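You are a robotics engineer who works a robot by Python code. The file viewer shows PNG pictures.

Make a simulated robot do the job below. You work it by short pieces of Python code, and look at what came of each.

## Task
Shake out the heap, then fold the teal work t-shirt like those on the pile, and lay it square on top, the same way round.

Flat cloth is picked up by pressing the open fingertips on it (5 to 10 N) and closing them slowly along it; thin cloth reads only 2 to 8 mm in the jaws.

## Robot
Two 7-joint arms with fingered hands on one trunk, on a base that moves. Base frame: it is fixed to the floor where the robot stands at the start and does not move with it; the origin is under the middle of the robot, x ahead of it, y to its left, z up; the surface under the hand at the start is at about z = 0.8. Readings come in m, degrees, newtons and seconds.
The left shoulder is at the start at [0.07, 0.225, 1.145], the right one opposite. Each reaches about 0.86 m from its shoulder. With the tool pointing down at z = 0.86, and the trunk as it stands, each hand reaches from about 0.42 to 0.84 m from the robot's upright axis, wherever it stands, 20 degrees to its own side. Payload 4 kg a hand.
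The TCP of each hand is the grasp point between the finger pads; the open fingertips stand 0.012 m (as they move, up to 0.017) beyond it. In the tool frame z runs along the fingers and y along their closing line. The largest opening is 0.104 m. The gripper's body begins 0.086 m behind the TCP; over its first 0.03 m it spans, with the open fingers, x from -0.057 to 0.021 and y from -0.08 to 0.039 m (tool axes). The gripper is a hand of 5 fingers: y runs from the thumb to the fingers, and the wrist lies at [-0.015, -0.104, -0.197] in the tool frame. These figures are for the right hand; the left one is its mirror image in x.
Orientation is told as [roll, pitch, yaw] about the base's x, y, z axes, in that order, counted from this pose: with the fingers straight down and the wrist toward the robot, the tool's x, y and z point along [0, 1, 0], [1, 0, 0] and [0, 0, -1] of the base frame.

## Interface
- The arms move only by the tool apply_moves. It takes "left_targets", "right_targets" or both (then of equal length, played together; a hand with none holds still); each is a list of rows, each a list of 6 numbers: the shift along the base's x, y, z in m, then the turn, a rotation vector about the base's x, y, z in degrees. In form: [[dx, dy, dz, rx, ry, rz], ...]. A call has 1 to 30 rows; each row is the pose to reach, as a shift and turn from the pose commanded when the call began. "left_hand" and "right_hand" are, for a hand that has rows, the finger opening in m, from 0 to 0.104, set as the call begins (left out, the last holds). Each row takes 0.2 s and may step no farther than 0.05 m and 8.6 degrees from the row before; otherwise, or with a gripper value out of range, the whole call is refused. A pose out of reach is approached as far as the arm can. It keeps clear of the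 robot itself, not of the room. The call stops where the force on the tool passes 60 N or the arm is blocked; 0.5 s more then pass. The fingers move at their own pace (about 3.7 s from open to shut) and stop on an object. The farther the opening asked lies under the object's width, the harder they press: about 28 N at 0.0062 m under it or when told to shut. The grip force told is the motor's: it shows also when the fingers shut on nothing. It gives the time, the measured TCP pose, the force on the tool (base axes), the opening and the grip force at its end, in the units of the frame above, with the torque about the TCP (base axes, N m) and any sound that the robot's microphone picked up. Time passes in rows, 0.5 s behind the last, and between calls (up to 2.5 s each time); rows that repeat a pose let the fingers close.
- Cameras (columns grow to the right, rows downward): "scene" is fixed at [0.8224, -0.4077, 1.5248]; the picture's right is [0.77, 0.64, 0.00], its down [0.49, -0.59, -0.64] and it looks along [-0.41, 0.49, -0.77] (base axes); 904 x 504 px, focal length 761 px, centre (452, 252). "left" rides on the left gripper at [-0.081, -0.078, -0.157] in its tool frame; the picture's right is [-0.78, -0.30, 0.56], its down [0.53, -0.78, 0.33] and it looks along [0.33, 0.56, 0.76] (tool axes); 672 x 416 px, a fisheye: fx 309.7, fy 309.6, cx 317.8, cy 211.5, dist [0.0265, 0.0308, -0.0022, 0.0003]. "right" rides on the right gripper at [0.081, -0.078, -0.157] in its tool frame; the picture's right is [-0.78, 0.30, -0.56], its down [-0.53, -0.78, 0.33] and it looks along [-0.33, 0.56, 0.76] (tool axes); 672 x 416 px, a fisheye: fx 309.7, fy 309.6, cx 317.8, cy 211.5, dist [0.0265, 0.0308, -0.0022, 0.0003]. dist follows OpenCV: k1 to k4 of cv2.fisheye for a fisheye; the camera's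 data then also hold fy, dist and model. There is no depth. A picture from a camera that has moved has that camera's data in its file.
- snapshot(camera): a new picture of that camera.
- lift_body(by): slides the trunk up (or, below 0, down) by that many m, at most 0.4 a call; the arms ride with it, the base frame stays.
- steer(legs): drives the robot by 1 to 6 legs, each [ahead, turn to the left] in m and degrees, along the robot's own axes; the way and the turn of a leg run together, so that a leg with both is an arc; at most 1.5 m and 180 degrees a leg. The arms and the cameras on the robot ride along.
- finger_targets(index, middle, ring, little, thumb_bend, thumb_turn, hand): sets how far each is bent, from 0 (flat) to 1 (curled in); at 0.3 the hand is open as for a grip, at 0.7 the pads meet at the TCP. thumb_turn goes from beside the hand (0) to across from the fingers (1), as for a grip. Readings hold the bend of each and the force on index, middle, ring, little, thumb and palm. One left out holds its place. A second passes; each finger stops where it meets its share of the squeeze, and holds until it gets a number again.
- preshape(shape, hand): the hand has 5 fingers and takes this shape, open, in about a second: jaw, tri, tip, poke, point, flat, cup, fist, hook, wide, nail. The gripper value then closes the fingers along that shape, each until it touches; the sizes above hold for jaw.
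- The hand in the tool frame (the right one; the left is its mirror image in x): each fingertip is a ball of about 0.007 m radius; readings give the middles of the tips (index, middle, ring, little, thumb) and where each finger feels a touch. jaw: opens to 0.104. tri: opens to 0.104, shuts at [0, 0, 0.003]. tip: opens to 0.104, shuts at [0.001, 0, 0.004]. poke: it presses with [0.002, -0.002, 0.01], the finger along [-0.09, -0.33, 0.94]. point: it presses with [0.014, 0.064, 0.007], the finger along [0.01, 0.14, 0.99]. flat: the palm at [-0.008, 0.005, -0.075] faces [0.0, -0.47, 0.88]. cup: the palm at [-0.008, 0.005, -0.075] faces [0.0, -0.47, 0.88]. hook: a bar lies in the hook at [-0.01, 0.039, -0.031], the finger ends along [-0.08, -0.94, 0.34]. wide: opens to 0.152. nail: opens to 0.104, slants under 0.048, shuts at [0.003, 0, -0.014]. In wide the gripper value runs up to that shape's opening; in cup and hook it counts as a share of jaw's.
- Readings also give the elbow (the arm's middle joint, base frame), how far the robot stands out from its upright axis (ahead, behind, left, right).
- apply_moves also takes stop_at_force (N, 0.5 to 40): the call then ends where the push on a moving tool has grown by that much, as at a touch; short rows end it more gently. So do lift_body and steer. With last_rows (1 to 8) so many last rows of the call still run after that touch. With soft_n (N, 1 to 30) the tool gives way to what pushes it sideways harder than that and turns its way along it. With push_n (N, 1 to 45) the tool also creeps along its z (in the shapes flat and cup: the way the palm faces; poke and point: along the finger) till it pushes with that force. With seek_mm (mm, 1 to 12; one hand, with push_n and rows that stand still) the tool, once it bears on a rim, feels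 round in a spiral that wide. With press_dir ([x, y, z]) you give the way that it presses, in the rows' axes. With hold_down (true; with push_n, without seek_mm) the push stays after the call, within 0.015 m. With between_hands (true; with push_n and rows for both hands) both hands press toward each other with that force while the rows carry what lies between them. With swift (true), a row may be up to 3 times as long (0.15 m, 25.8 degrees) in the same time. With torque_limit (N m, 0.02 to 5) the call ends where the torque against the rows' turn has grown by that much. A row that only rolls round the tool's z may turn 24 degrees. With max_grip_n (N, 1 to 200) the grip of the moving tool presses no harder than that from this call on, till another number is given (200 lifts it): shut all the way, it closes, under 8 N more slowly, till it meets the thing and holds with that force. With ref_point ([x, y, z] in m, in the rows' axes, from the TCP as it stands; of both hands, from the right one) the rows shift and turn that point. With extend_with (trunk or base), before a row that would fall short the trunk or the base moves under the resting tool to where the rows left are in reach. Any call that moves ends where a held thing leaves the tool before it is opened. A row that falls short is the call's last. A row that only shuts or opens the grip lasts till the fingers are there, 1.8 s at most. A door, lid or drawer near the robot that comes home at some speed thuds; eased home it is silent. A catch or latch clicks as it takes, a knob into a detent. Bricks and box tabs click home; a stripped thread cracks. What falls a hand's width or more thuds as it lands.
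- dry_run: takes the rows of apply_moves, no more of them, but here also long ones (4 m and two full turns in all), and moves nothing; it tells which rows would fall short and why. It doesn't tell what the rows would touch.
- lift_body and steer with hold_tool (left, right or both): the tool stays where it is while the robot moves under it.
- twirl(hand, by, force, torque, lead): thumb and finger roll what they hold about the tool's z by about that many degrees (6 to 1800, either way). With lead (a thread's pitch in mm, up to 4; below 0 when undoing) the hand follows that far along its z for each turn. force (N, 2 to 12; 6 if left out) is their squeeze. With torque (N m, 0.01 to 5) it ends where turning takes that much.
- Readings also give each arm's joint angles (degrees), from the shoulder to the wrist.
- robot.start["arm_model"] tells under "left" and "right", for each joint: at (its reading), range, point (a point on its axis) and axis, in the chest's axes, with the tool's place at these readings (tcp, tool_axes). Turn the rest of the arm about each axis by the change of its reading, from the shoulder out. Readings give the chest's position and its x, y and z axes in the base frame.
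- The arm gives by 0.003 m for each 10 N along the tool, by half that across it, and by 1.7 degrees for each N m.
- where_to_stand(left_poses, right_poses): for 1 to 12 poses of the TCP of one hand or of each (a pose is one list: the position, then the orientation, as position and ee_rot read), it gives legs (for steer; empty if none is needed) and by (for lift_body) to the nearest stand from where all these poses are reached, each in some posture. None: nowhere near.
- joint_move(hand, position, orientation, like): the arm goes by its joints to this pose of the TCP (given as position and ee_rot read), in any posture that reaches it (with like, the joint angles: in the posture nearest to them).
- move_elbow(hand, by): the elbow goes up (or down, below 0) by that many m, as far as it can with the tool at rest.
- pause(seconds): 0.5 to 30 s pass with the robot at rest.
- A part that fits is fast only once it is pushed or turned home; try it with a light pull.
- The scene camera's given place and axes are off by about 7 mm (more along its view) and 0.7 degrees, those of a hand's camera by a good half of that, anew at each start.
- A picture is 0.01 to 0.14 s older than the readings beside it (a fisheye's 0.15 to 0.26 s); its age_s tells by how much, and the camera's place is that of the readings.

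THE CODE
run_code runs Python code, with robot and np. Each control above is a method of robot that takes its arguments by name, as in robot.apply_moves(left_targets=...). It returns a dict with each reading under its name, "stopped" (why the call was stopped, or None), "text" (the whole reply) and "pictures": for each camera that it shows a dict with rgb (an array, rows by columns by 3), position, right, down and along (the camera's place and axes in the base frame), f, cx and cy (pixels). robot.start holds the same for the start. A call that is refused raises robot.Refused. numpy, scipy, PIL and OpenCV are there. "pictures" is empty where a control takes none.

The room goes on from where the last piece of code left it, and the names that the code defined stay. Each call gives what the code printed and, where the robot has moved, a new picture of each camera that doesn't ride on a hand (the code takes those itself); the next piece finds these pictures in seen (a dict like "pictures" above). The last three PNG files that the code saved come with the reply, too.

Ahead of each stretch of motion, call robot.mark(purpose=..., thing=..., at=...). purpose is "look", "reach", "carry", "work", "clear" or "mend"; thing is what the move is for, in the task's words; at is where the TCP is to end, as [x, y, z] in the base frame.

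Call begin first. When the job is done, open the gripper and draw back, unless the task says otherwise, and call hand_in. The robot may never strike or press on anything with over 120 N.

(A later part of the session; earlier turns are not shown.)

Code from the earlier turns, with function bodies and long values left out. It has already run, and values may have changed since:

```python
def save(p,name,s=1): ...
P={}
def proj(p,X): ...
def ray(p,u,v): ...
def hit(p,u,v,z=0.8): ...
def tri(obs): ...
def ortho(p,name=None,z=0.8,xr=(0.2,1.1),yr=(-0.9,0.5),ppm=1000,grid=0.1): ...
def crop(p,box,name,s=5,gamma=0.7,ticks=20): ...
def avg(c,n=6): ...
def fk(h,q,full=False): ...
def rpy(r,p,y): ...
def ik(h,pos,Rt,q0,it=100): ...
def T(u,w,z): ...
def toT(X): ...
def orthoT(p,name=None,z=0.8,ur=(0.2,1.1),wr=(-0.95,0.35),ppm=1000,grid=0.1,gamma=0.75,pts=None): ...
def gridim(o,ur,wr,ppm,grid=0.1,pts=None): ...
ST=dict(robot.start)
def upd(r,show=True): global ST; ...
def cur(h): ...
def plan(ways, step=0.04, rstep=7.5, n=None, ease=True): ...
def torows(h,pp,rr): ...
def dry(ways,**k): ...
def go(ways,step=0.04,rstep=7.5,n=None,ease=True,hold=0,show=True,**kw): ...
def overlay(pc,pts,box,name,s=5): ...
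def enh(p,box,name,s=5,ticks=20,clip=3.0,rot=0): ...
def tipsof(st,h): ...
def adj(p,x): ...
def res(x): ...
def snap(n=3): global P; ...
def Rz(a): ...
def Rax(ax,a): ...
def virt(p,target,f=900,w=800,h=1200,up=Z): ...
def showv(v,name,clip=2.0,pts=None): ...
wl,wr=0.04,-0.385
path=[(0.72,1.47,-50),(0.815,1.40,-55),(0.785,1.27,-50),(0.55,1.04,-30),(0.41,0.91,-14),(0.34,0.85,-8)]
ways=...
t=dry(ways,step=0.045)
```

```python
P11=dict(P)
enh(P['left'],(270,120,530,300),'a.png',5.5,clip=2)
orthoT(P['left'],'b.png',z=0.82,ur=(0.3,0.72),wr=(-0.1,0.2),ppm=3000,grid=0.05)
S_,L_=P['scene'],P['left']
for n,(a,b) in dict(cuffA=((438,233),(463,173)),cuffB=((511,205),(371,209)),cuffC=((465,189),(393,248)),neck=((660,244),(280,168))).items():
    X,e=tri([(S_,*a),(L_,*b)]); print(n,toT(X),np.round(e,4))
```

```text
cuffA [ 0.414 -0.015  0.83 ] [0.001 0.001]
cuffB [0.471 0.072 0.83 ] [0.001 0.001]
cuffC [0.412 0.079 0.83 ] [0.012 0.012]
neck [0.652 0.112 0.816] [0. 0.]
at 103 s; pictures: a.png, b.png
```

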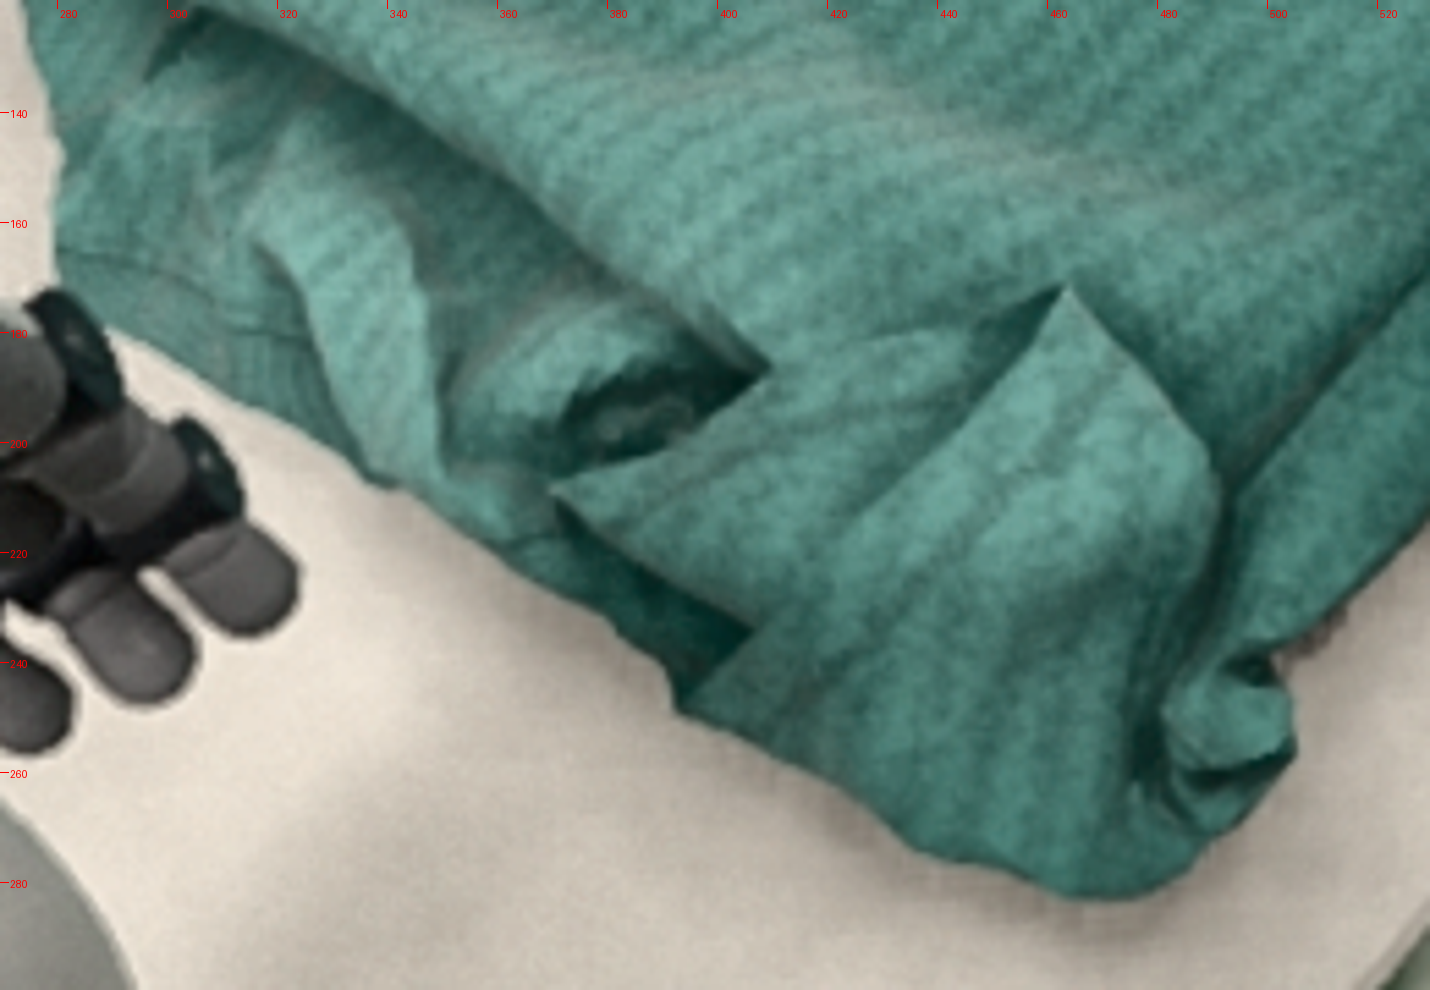

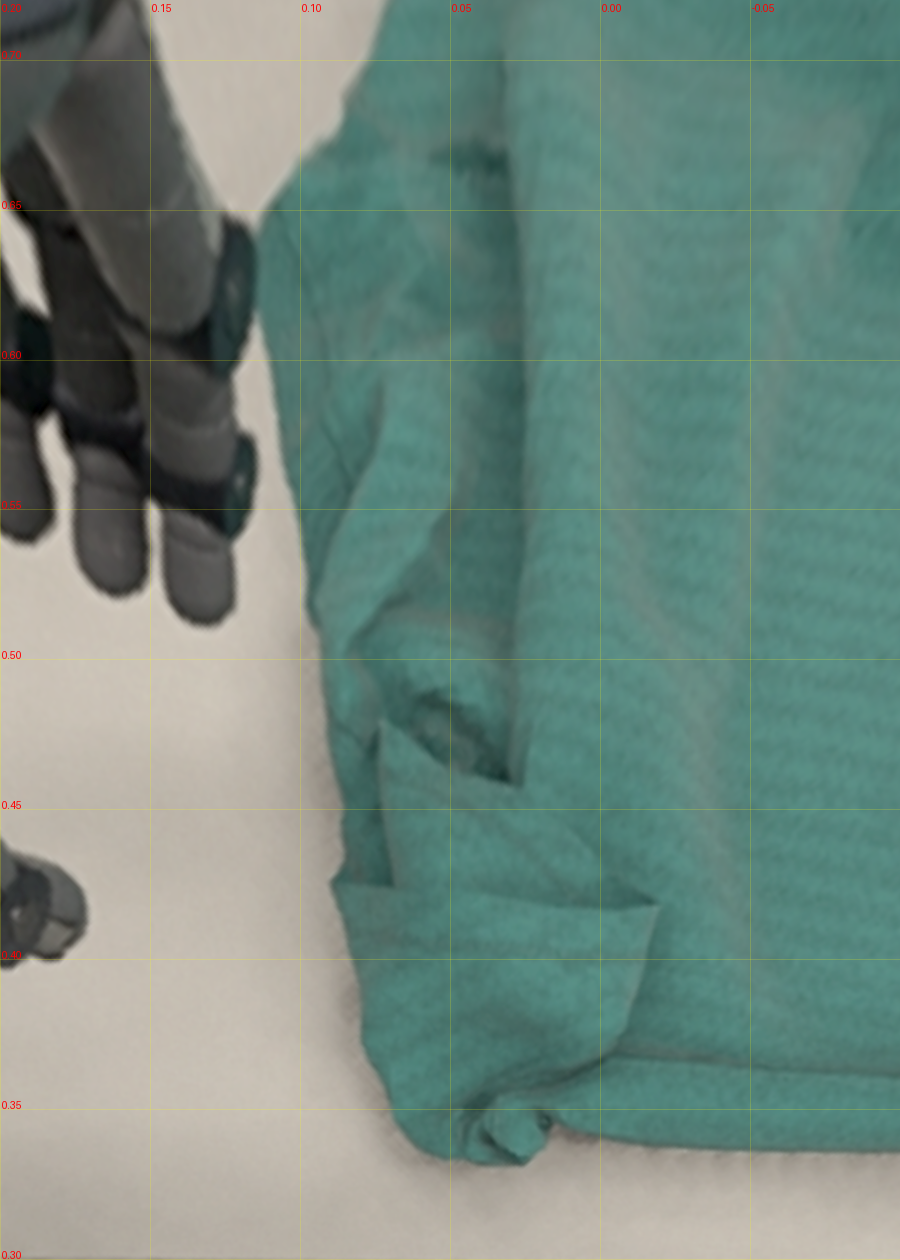

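```python
def pinch(tg,opening=0.045,push=6,via=None,z0=0.838,zmin=0.805):
    # tg: {hand:(u,w,R)}
    ways={h:([] if via is None else via[h])+[(T(u,w,z0+0.03),R),(T(u,w,z0),R)] for h,(u,w,R) in tg.items()}
    t=dry(ways)
    if not t.startswith('every'): return False
    go(ways,step=0.035,show=False,**{h+'_hand':opening for h in tg})
    r=go({h:[(T(u,w,zmin),R)] for h,(u,w,R) in tg.items()},step=0.006,ease=False,stop_at_force=5,show=False)
    print('touch',[(h,toT(cur(h)[0]),ST[h+'_contact_force']) for h in tg],r['stopped'])
    if len(tg)>1:
        upd(robot.apply_moves(push_n=push,**{h+'_targets':[[0]*6]*3 for h in tg}),False)
        print('press',[(h,toT(cur(h)[0]),ST[h+'_contact_force']) for h in tg])
    upd(robot.apply_moves(push_n=push,**{h+'_targets':[[0]*6]*3 for h in tg},**{h+'_hand':0.0 for h in tg}))
    return True
robot.mark(purpose='reach',thing='near shoulder of the teal t-shirt',at=list(T(0.367,0.066,0.816)))
pinch({'left':(0.367,0.066,rpy(0,0,22))})
snap(3)
enh(P['scene'],(370,135,670,315),'a.png',4,clip=2); save(P['left'],'b.png',2)
```

```text
7 rows: every row is in reach
left fingertips at the last pose, as now bent (base frame): [[0.381, 0.136, 0.834], [0.375, 0.152, 0.834], [0.37, 0.168, 0.838], [0.366, 0.182, 0.85], [0.319, 0.118, 0.835]]
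touch [('left', array([0.367, 0.066, 0.814]), [-1.1, -0.1, 3.3])] stopped in row 6 (left hand): the force on the tool changed by as much as was asked; the commanded pose now lies on the row's line, as far along as the tool got
t 109.7 stopped None
left [0.3498, 0.1303, 0.8139] [-0.1, -0.4, 21.8] F [0.2, 0.8, 5.7] w 0.0 gf 28.0 q [ 16.  30. -81.  94. -16. -76. 107.] ff [0.1, 0.0, 0.0, 0.1, 0.0, 0.0]
right [0.4032, -0.3181, 0.8496] [5.0, -8.1, 12.0] F [1.8, 0.6, 0.9] w 0.0 gf 28.4 q [ 34.  63. -98.  92. 133.  24. -52.] ff [0.1, 0.0, 0.0, 0.0, 0.0, 0.0]
base [-0.0014, -0.0007, 0.1] chest [-0.0003, -0.0002, 1.4241]
at 110 s; pictures: scene, a.png, b.png
```

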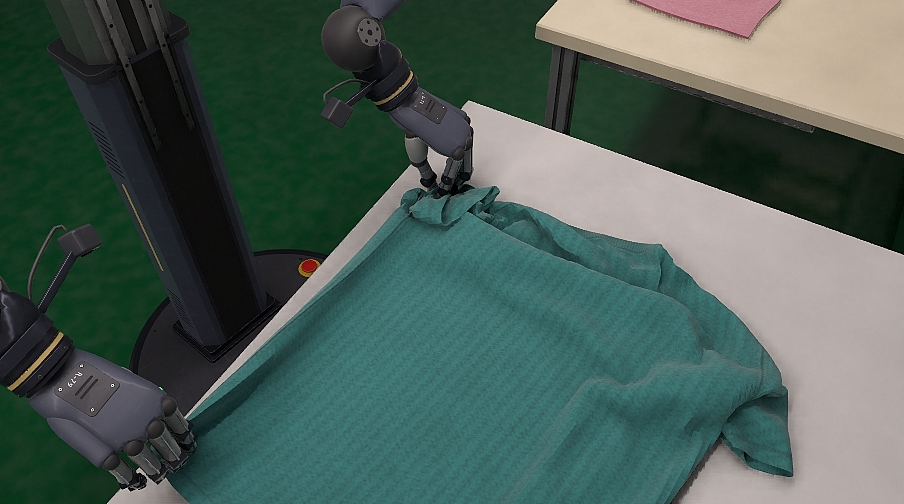

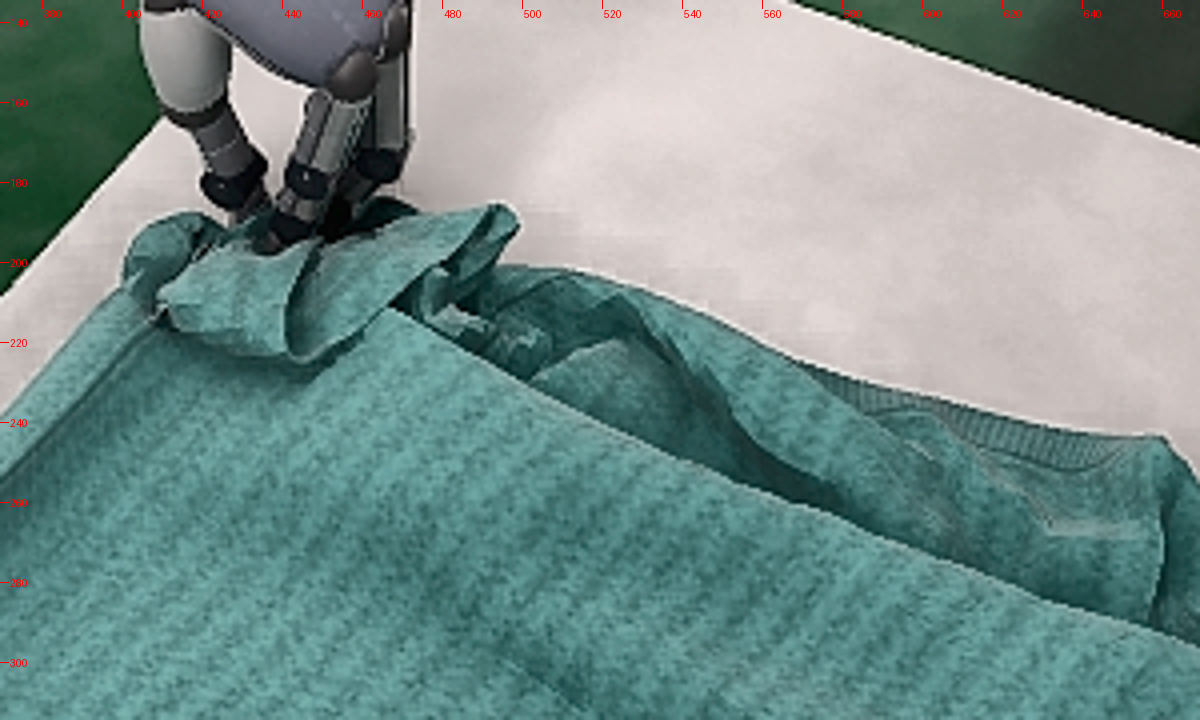

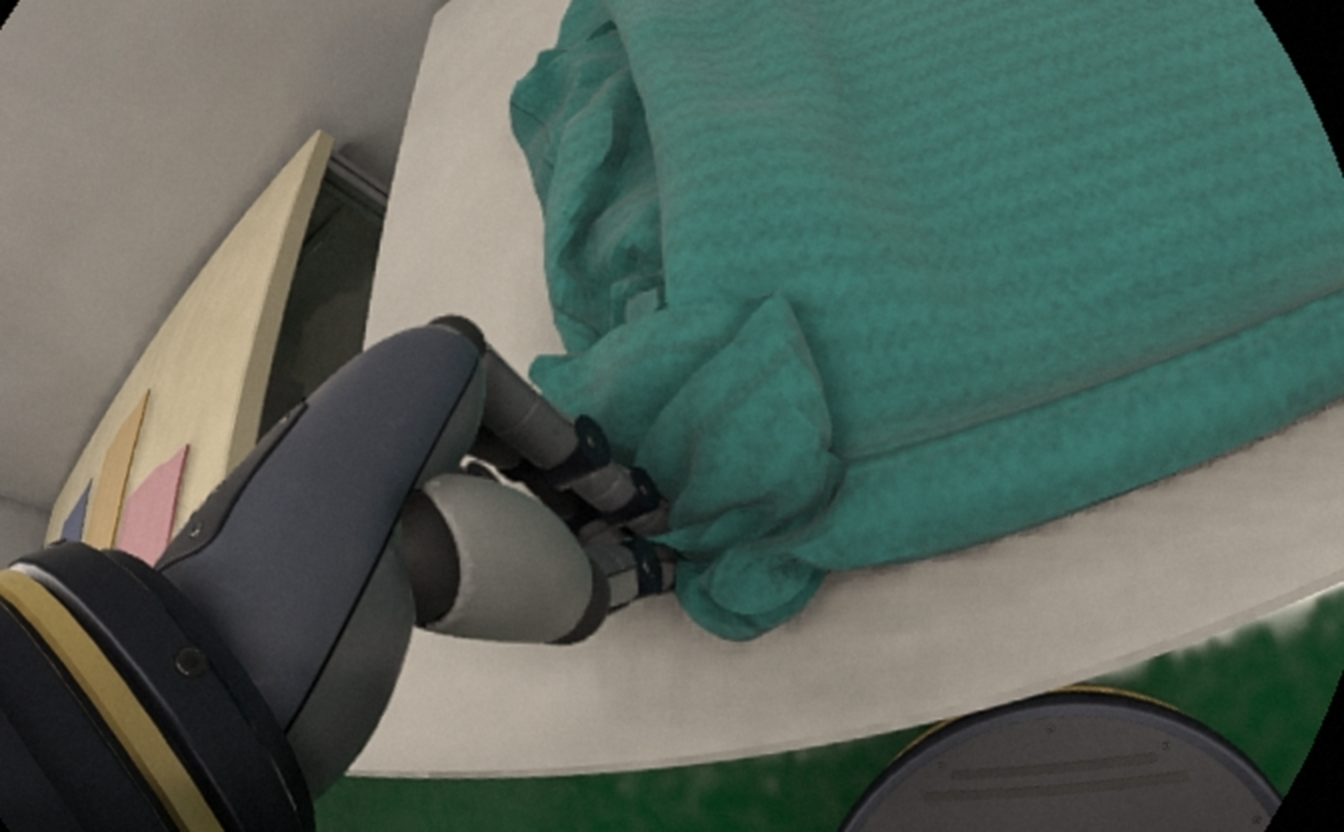

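```python
robot.mark(purpose='work',thing='teal t-shirt: draw the near shoulder out',at=list(T(0.36,0.15,0.90)))
go({'left':[(T(0.365,0.075,0.85),None),(T(0.36,0.15,0.90),rpy(0,0,15))]},step=0.025,hold=2)
snap(3)
enh(P['scene'],(330,95,690,335),'a.png',4,clip=2); save(P['left'],'b.png',2)
```

```text
t 111.6 stopped None
left [0.3275, 0.2078, 0.8991] [-0.1, 0.3, 15.1] F [2.1, -6.6, -0.2] w 0.0 gf 27.6 q [ 17.  51. -80. 118. -12. -75. 101.] ff [0.0, 0.0, 0.0, 0.1, 0.1, 0.0]
right [0.4027, -0.3148, 0.8493] [5.2, -8.0, 12.1] F [0.6, 5.8, 0.0] w 0.0 gf 28.1 q [ 34.  62. -98.  92. 134.  24. -52.] ff [0.0, 0.0, 0.1, 0.1, 0.1, 0.0]
base [-0.0014, -0.0007, 0.1] chest [0.0004, -0.0003, 1.4243]
['left_mean force: [2.0, -6.51, -0.24]', 'right_mean force: [0.58, 5.83, -0.08]', "left joints allow a turn about the tool's z of: [100.0, -100.0]"]
at 112 s; pictures: scene, a.png, b.png
```

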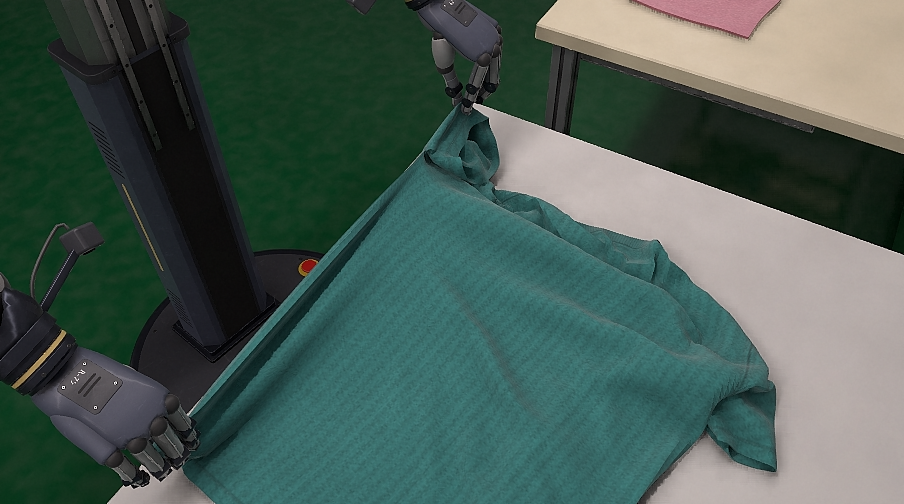

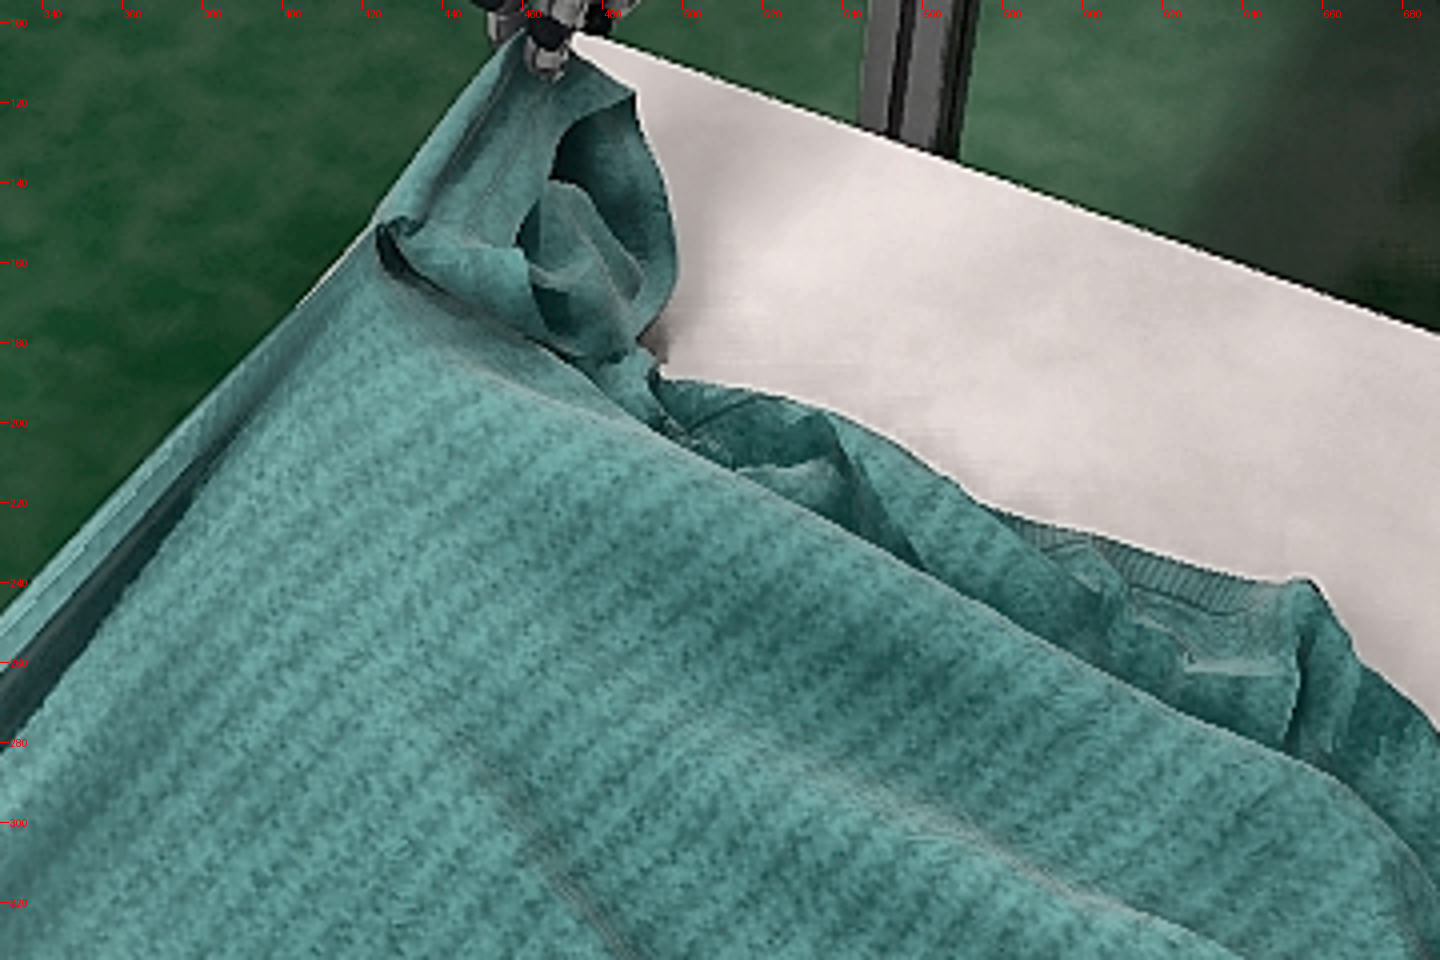

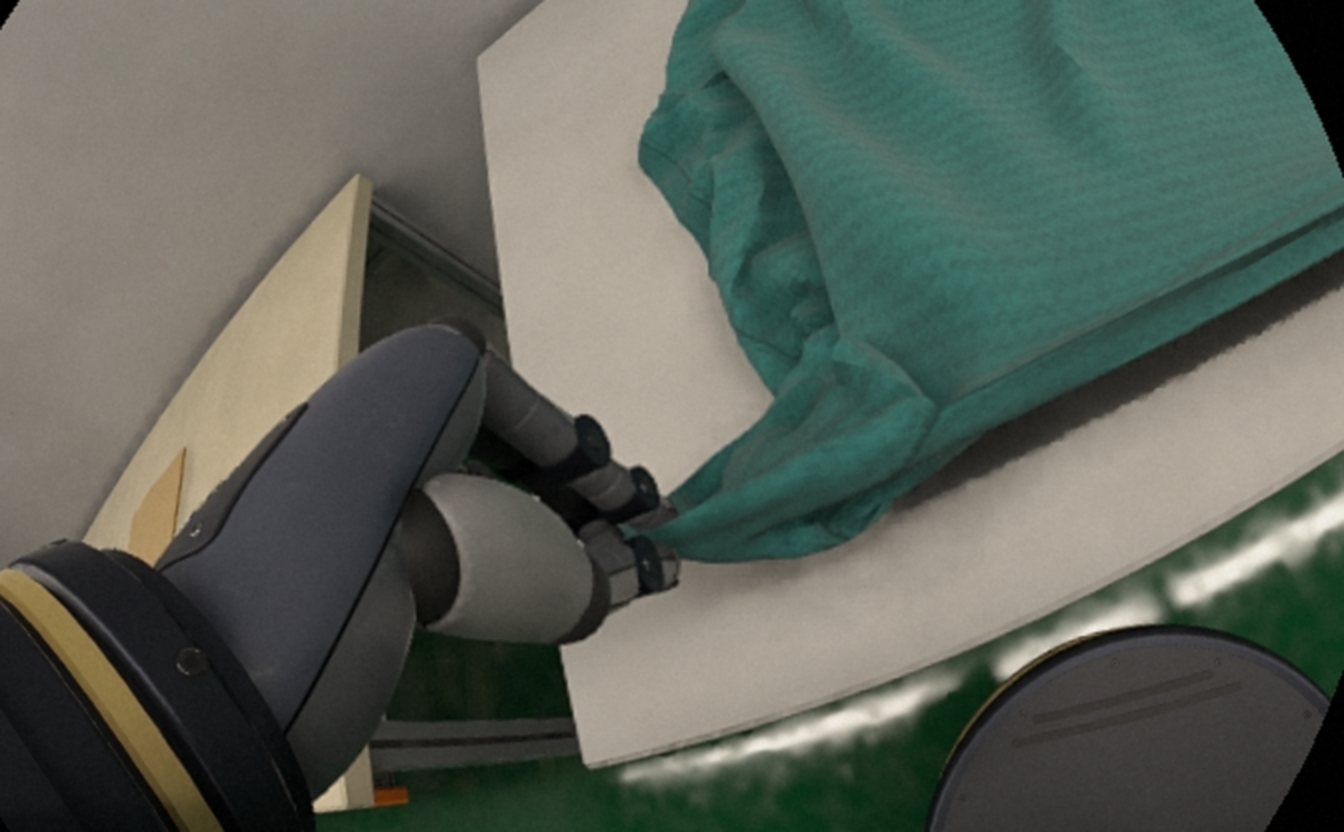

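```python
ways={'left':[(T(0.33,0.125,0.92),rpy(0,0,-5)),(T(0.27,0.115,0.90),rpy(0,0,-35)),(T(0.225,0.10,0.85),rpy(0,0,-60))]}
t=dry(ways)
if t.startswith('every'):
    robot.mark(purpose='work',thing='teal t-shirt: turn the near sleeve out',at=list(T(0.225,0.10,0.85)))
    go(ways,step=0.03,hold=2)
    snap(3)
    enh(P['scene'],(300,95,660,335),'a.png',4,clip=2); save(P['left'],'b.png',2)
```

```text
12 rows: every row is in reach
left fingertips at the last pose, as now bent (base frame): [[0.2, 0.133, 0.845], [0.214, 0.145, 0.847], [0.227, 0.155, 0.849], [0.24, 0.161, 0.862], [0.198, 0.148, 0.846]]
t 114.7 stopped None
left [0.2037, 0.1412, 0.8504] [0.4, -0.2, -59.6] F [1.9, -2.1, 1.6] w 0.0 gf 28.0 q [  25.   55. -104.  113.  -23.  -28.   60.] ff [0.0, 0.0, 0.1, 0.0, 0.1, 0.0]
right [0.4025, -0.3166, 0.8491] [5.1, -8.0, 12.1] F [0.0, 2.7, -0.6] w 0.0 gf 28.0 q [ 34.  62. -98.  92. 133.  24. -52.] ff [0.0, 0.0, 0.0, 0.1, 0.0, 0.0]
base [-0.0014, -0.0007, 0.1] chest [0.0001, -0.0001, 1.4247]
['left_mean force: [1.83, -2.3, 1.61]', 'right_mean force: [0.01, 2.65, -0.56]', "left joints allow a turn about the tool's z of: [50.0, -190.0]"]
at 115 s; pictures: scene, a.png, b.png
```

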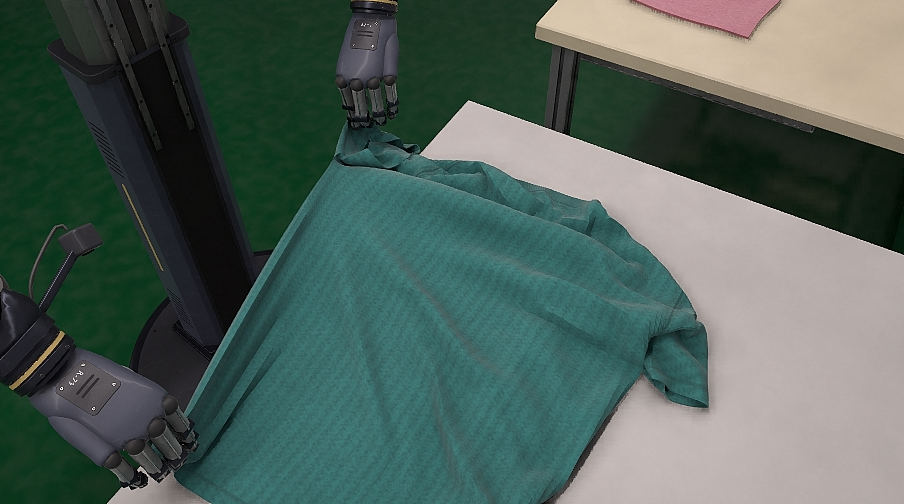

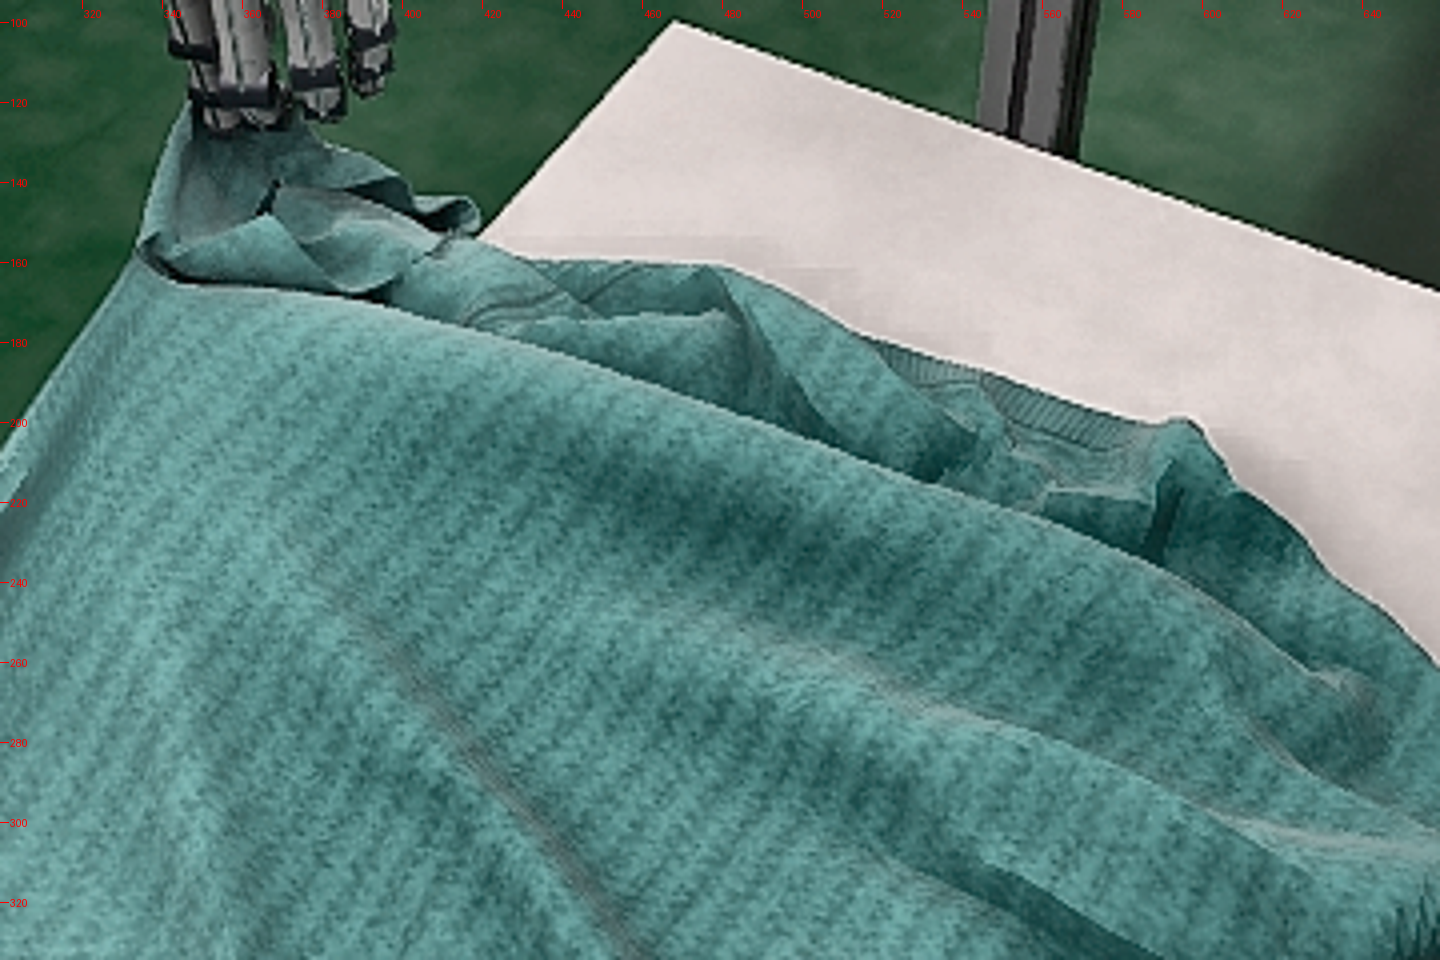

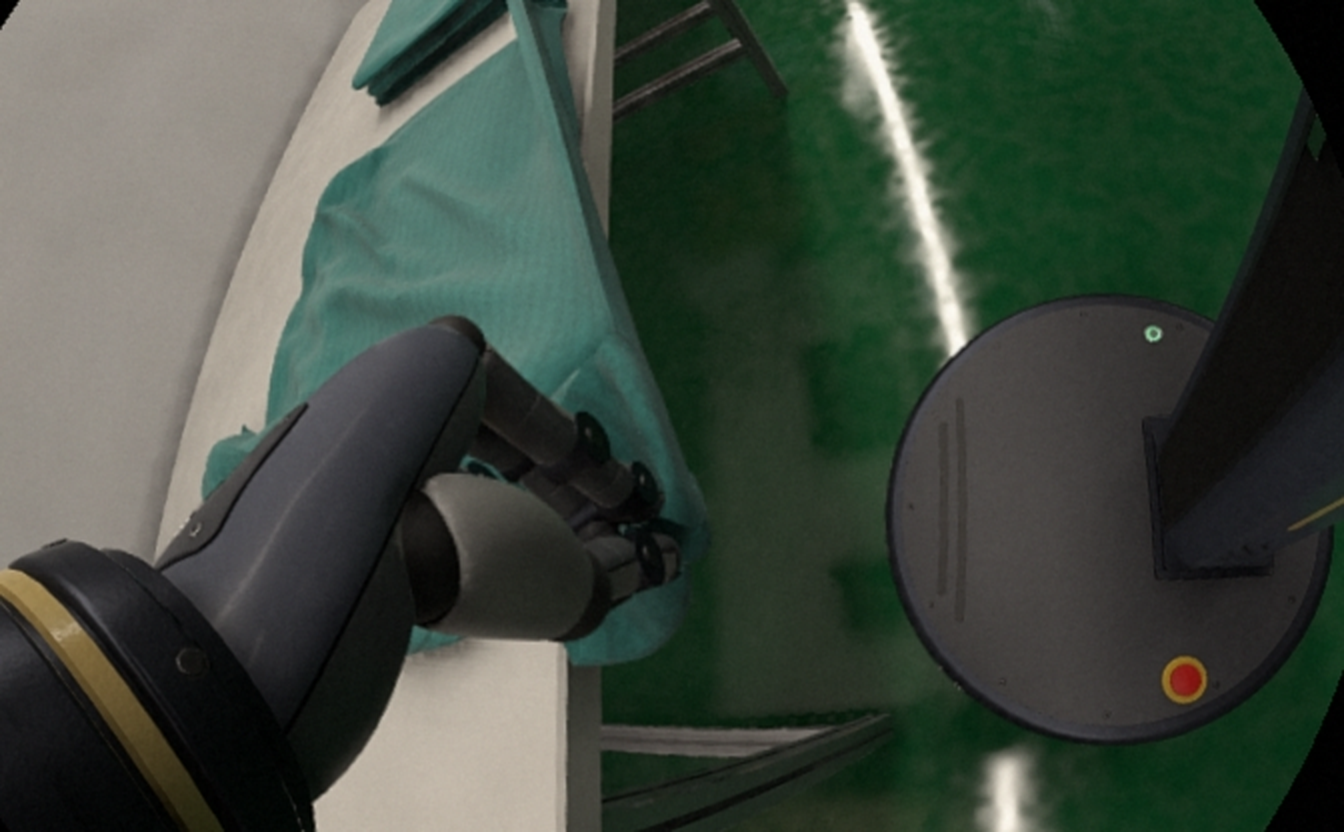

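```python
robot.mark(purpose='clear',thing='near sleeve of the teal t-shirt',at=list(T(0.35,0.13,0.94)))
upd(robot.apply_moves(left_targets=[[0,0,0,0,0,0]],left_hand=0.045),False)
ways={'left':[(T(0.24,0.125,0.90),rpy(0,0,-50)),(T(0.345,0.135,0.94),rpy(0,0,0))]}
t=dry(ways)
go(ways,step=0.035)
snap(6); P12=dict(P)
enh(P['scene'],(330,115,630,275),'a.png',5,clip=2); enh(P['left'],(250,100,600,350),'b.png',4,clip=2)
orthoT(P['left'],'c.png',z=0.812,ur=(0.22,0.72),wr=(-0.1,0.2),ppm=2400,grid=0.05)
```

```text
10 rows: every row is in reach
left fingertips at the last pose, as now bent (base frame): [[0.346, 0.187, 0.936], [0.345, 0.204, 0.936], [0.346, 0.22, 0.939], [0.348, 0.236, 0.952], [0.285, 0.193, 0.937]]
t 118.7 stopped None
left [0.3157, 0.1939, 0.9398] [-0.3, 0.2, 0.1] F [1.1, -0.3, 0.6] w 0.0452 gf 0.2 q [ 22.  58. -85. 127. -11. -69.  92.] ff [0.0, 0.0, 0.1, 0.0, 0.1, 0.0]
right [0.4035, -0.318, 0.8494] [5.0, -8.0, 12.0] F [-0.2, 0.8, 0.3] w 0.0 gf 28.1 q [ 34.  63. -98.  92. 133.  24. -52.] ff [0.1, 0.1, 0.0, 0.0, 0.0, 0.0]
base [-0.0014, -0.0007, 0.1] chest [0.0002, -0.0001, 1.4245]
["left joints allow a turn about the tool's z of: [80.0, -100.0]"]
at 120 s; pictures: scene, a.png, b.png, c.png
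```

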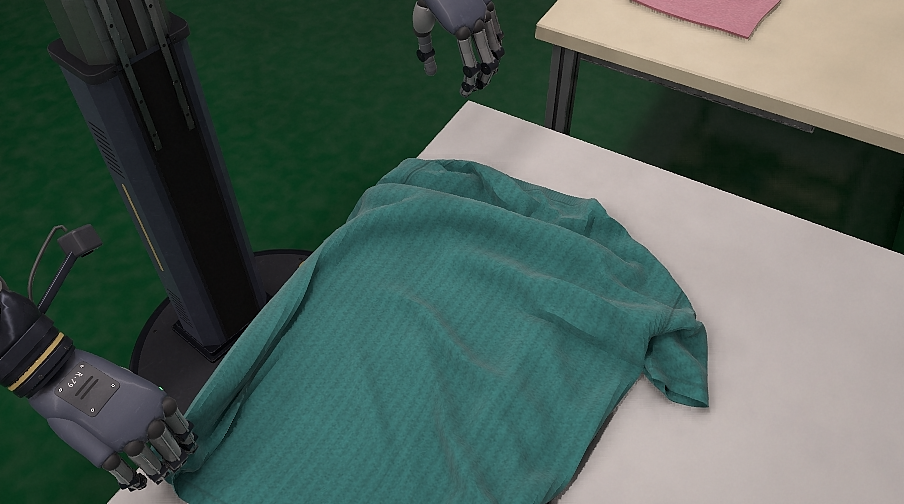

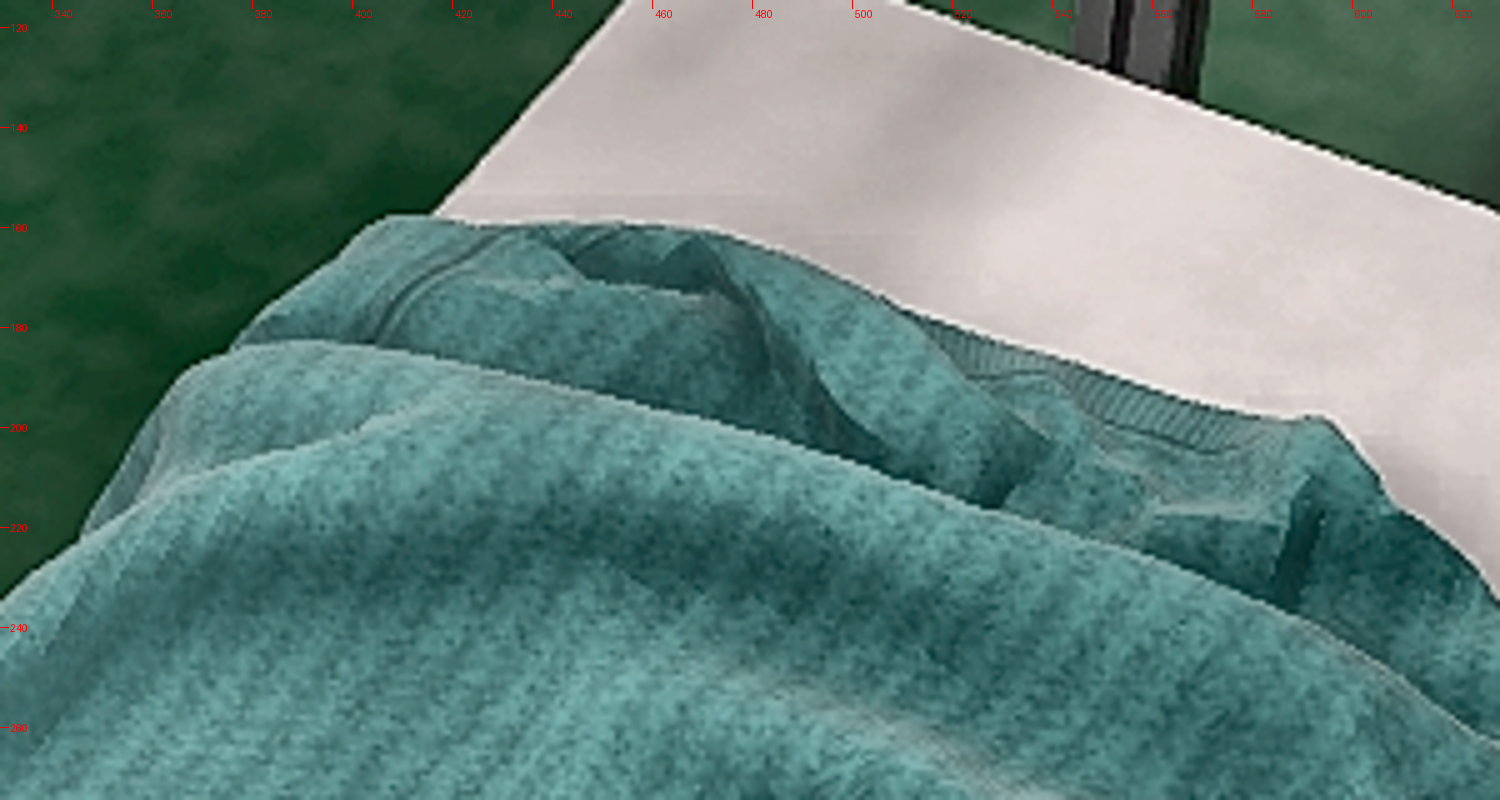

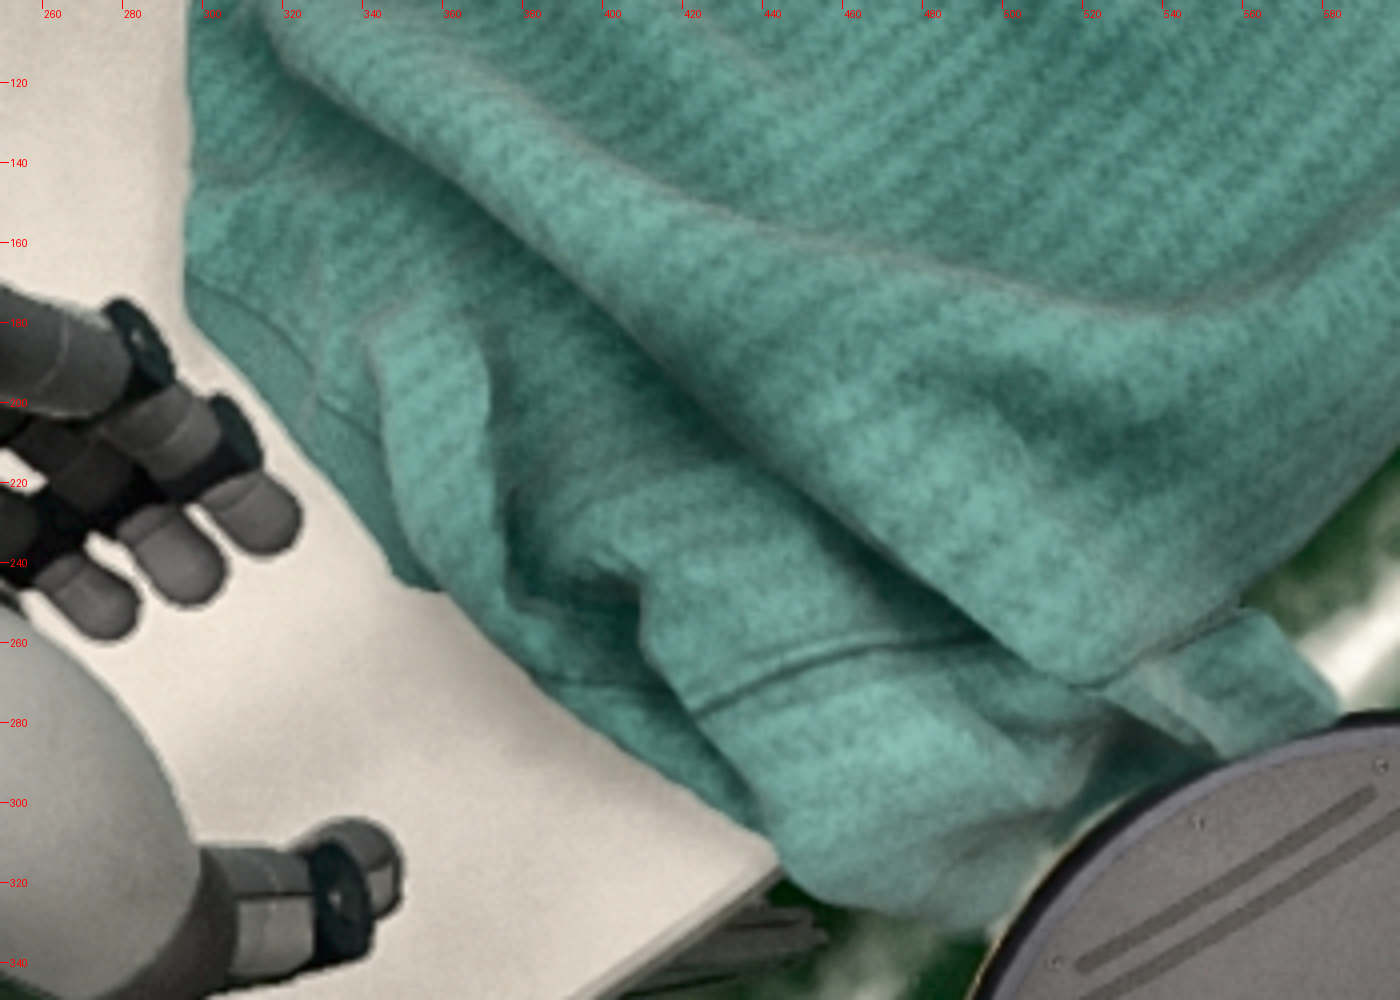

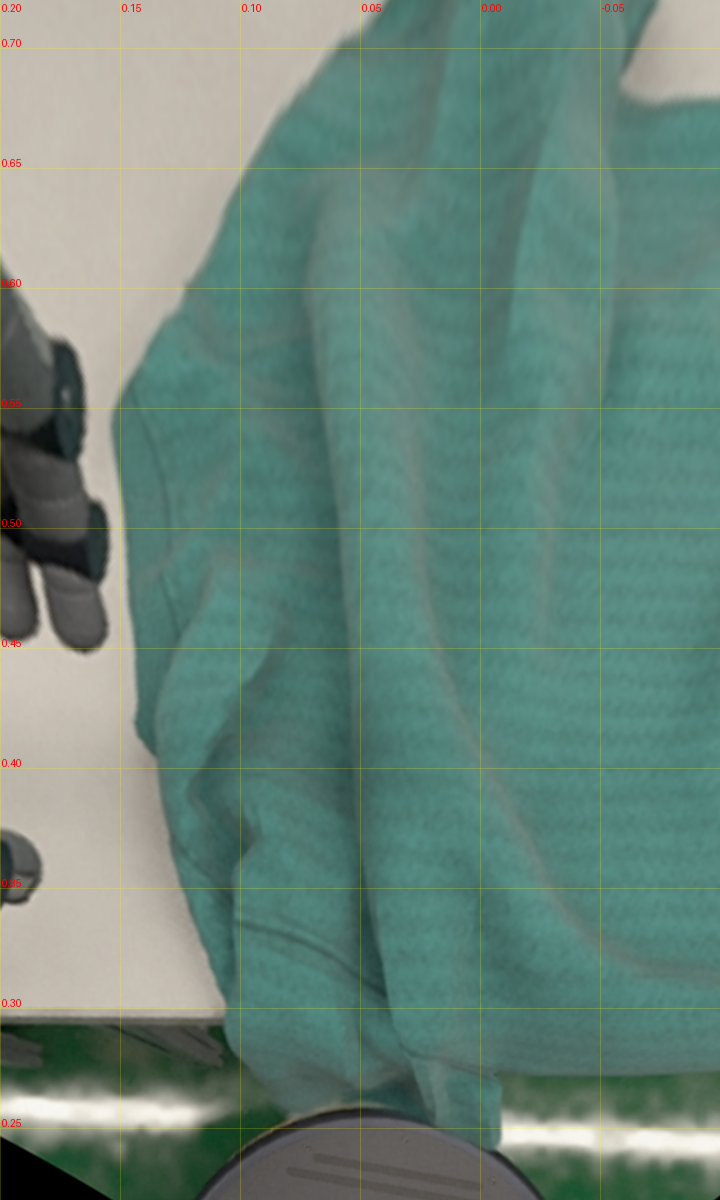

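```python
X,e=tri([(P['scene'],454,160),(P['left'],383,269)]); print(toT(X),e)
robot.mark(purpose='reach',thing='near shoulder of the teal t-shirt',at=list(T(0.368,0.119,0.815)))
pinch({'left':(0.368,0.119,rpy(0,0,25))},opening=0.038)
robot.mark(purpose='work',thing='teal t-shirt: draw the near shoulder out',at=list(T(0.40,0.185,0.90)))
go({'left':[(T(0.37,0.125,0.85),None),(T(0.40,0.185,0.90),rpy(0,0,15))]},step=0.025,hold=2)
snap(3)
enh(P['scene'],(330,75,690,315),'a.png',4,clip=2); save(P['left'],'b.png',2)
```

```text
[0.364 0.123 0.819] [0.004701728859573172, 0.004701728859573038]
6 rows: every row is in reach
left fingertips at the last pose, as now bent (base frame): [[0.371, 0.189, 0.834], [0.363, 0.204, 0.834], [0.357, 0.219, 0.837], [0.352, 0.234, 0.85], [0.313, 0.169, 0.835]]
touch [('left', array([0.368, 0.118, 0.815]), [-0.7, 1.5, 3.6])] stopped in row 6 (left hand): the force on the tool changed by as much as was asked; the commanded pose now lies on the row's line, as far along as the tool got
t 126.3 stopped None
left [0.341, 0.1814, 0.8148] [-0.3, -0.1, 25.1] F [-0.4, -3.9, 7.7] w 0.0 gf 27.9 q [ 15.  37. -80.  97. -15. -74. 111.] ff [0.1, 0.1, 0.0, 0.0, 0.1, 0.0]
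right [0.403, -0.3181, 0.8497] [5.0, -8.1, 12.0] F [1.1, 1.1, 1.4] w 0.0 gf 27.7 q [ 34.  63. -98.  92. 133.  24. -52.] ff [0.1, 0.1, 0.0, 0.0, 0.0, 0.1]
base [-0.0014, -0.0007, 0.1] chest [-0.0006, -0.0001, 1.4248]
t 128.1 stopped None
left [0.3606, 0.2535, 0.8979] [0.2, 0.1, 14.9] F [-1.1, 0.2, 0.3] w 0.0 gf 28.3 q [ 20.  57. -79. 115.  -8. -66. 100.] ff [0.0, 0.0, 0.0, 0.1, 0.0, 0.1]
right [0.4035, -0.3182, 0.8495] [5.0, -8.0, 12.0] F [1.3, 1.1, 1.1] w 0.0 gf 28.6 q [ 34.  63. -98.  92. 133.  24. -52.] ff [0.0, 0.1, 0.1, 0.0, 0.0, 0.0]
base [-0.0014, -0.0007, 0.1] chest [0.0003, -0.0002, 1.4244]
['left_mean force: [-1.08, 0.22, 0.19]', 'right_mean force: [1.27, 1.06, 1.1]', "left joints allow a turn about the tool's z of: [90.0, -100.0]"]
at 129 s; pictures: scene, a.png, b.png
```

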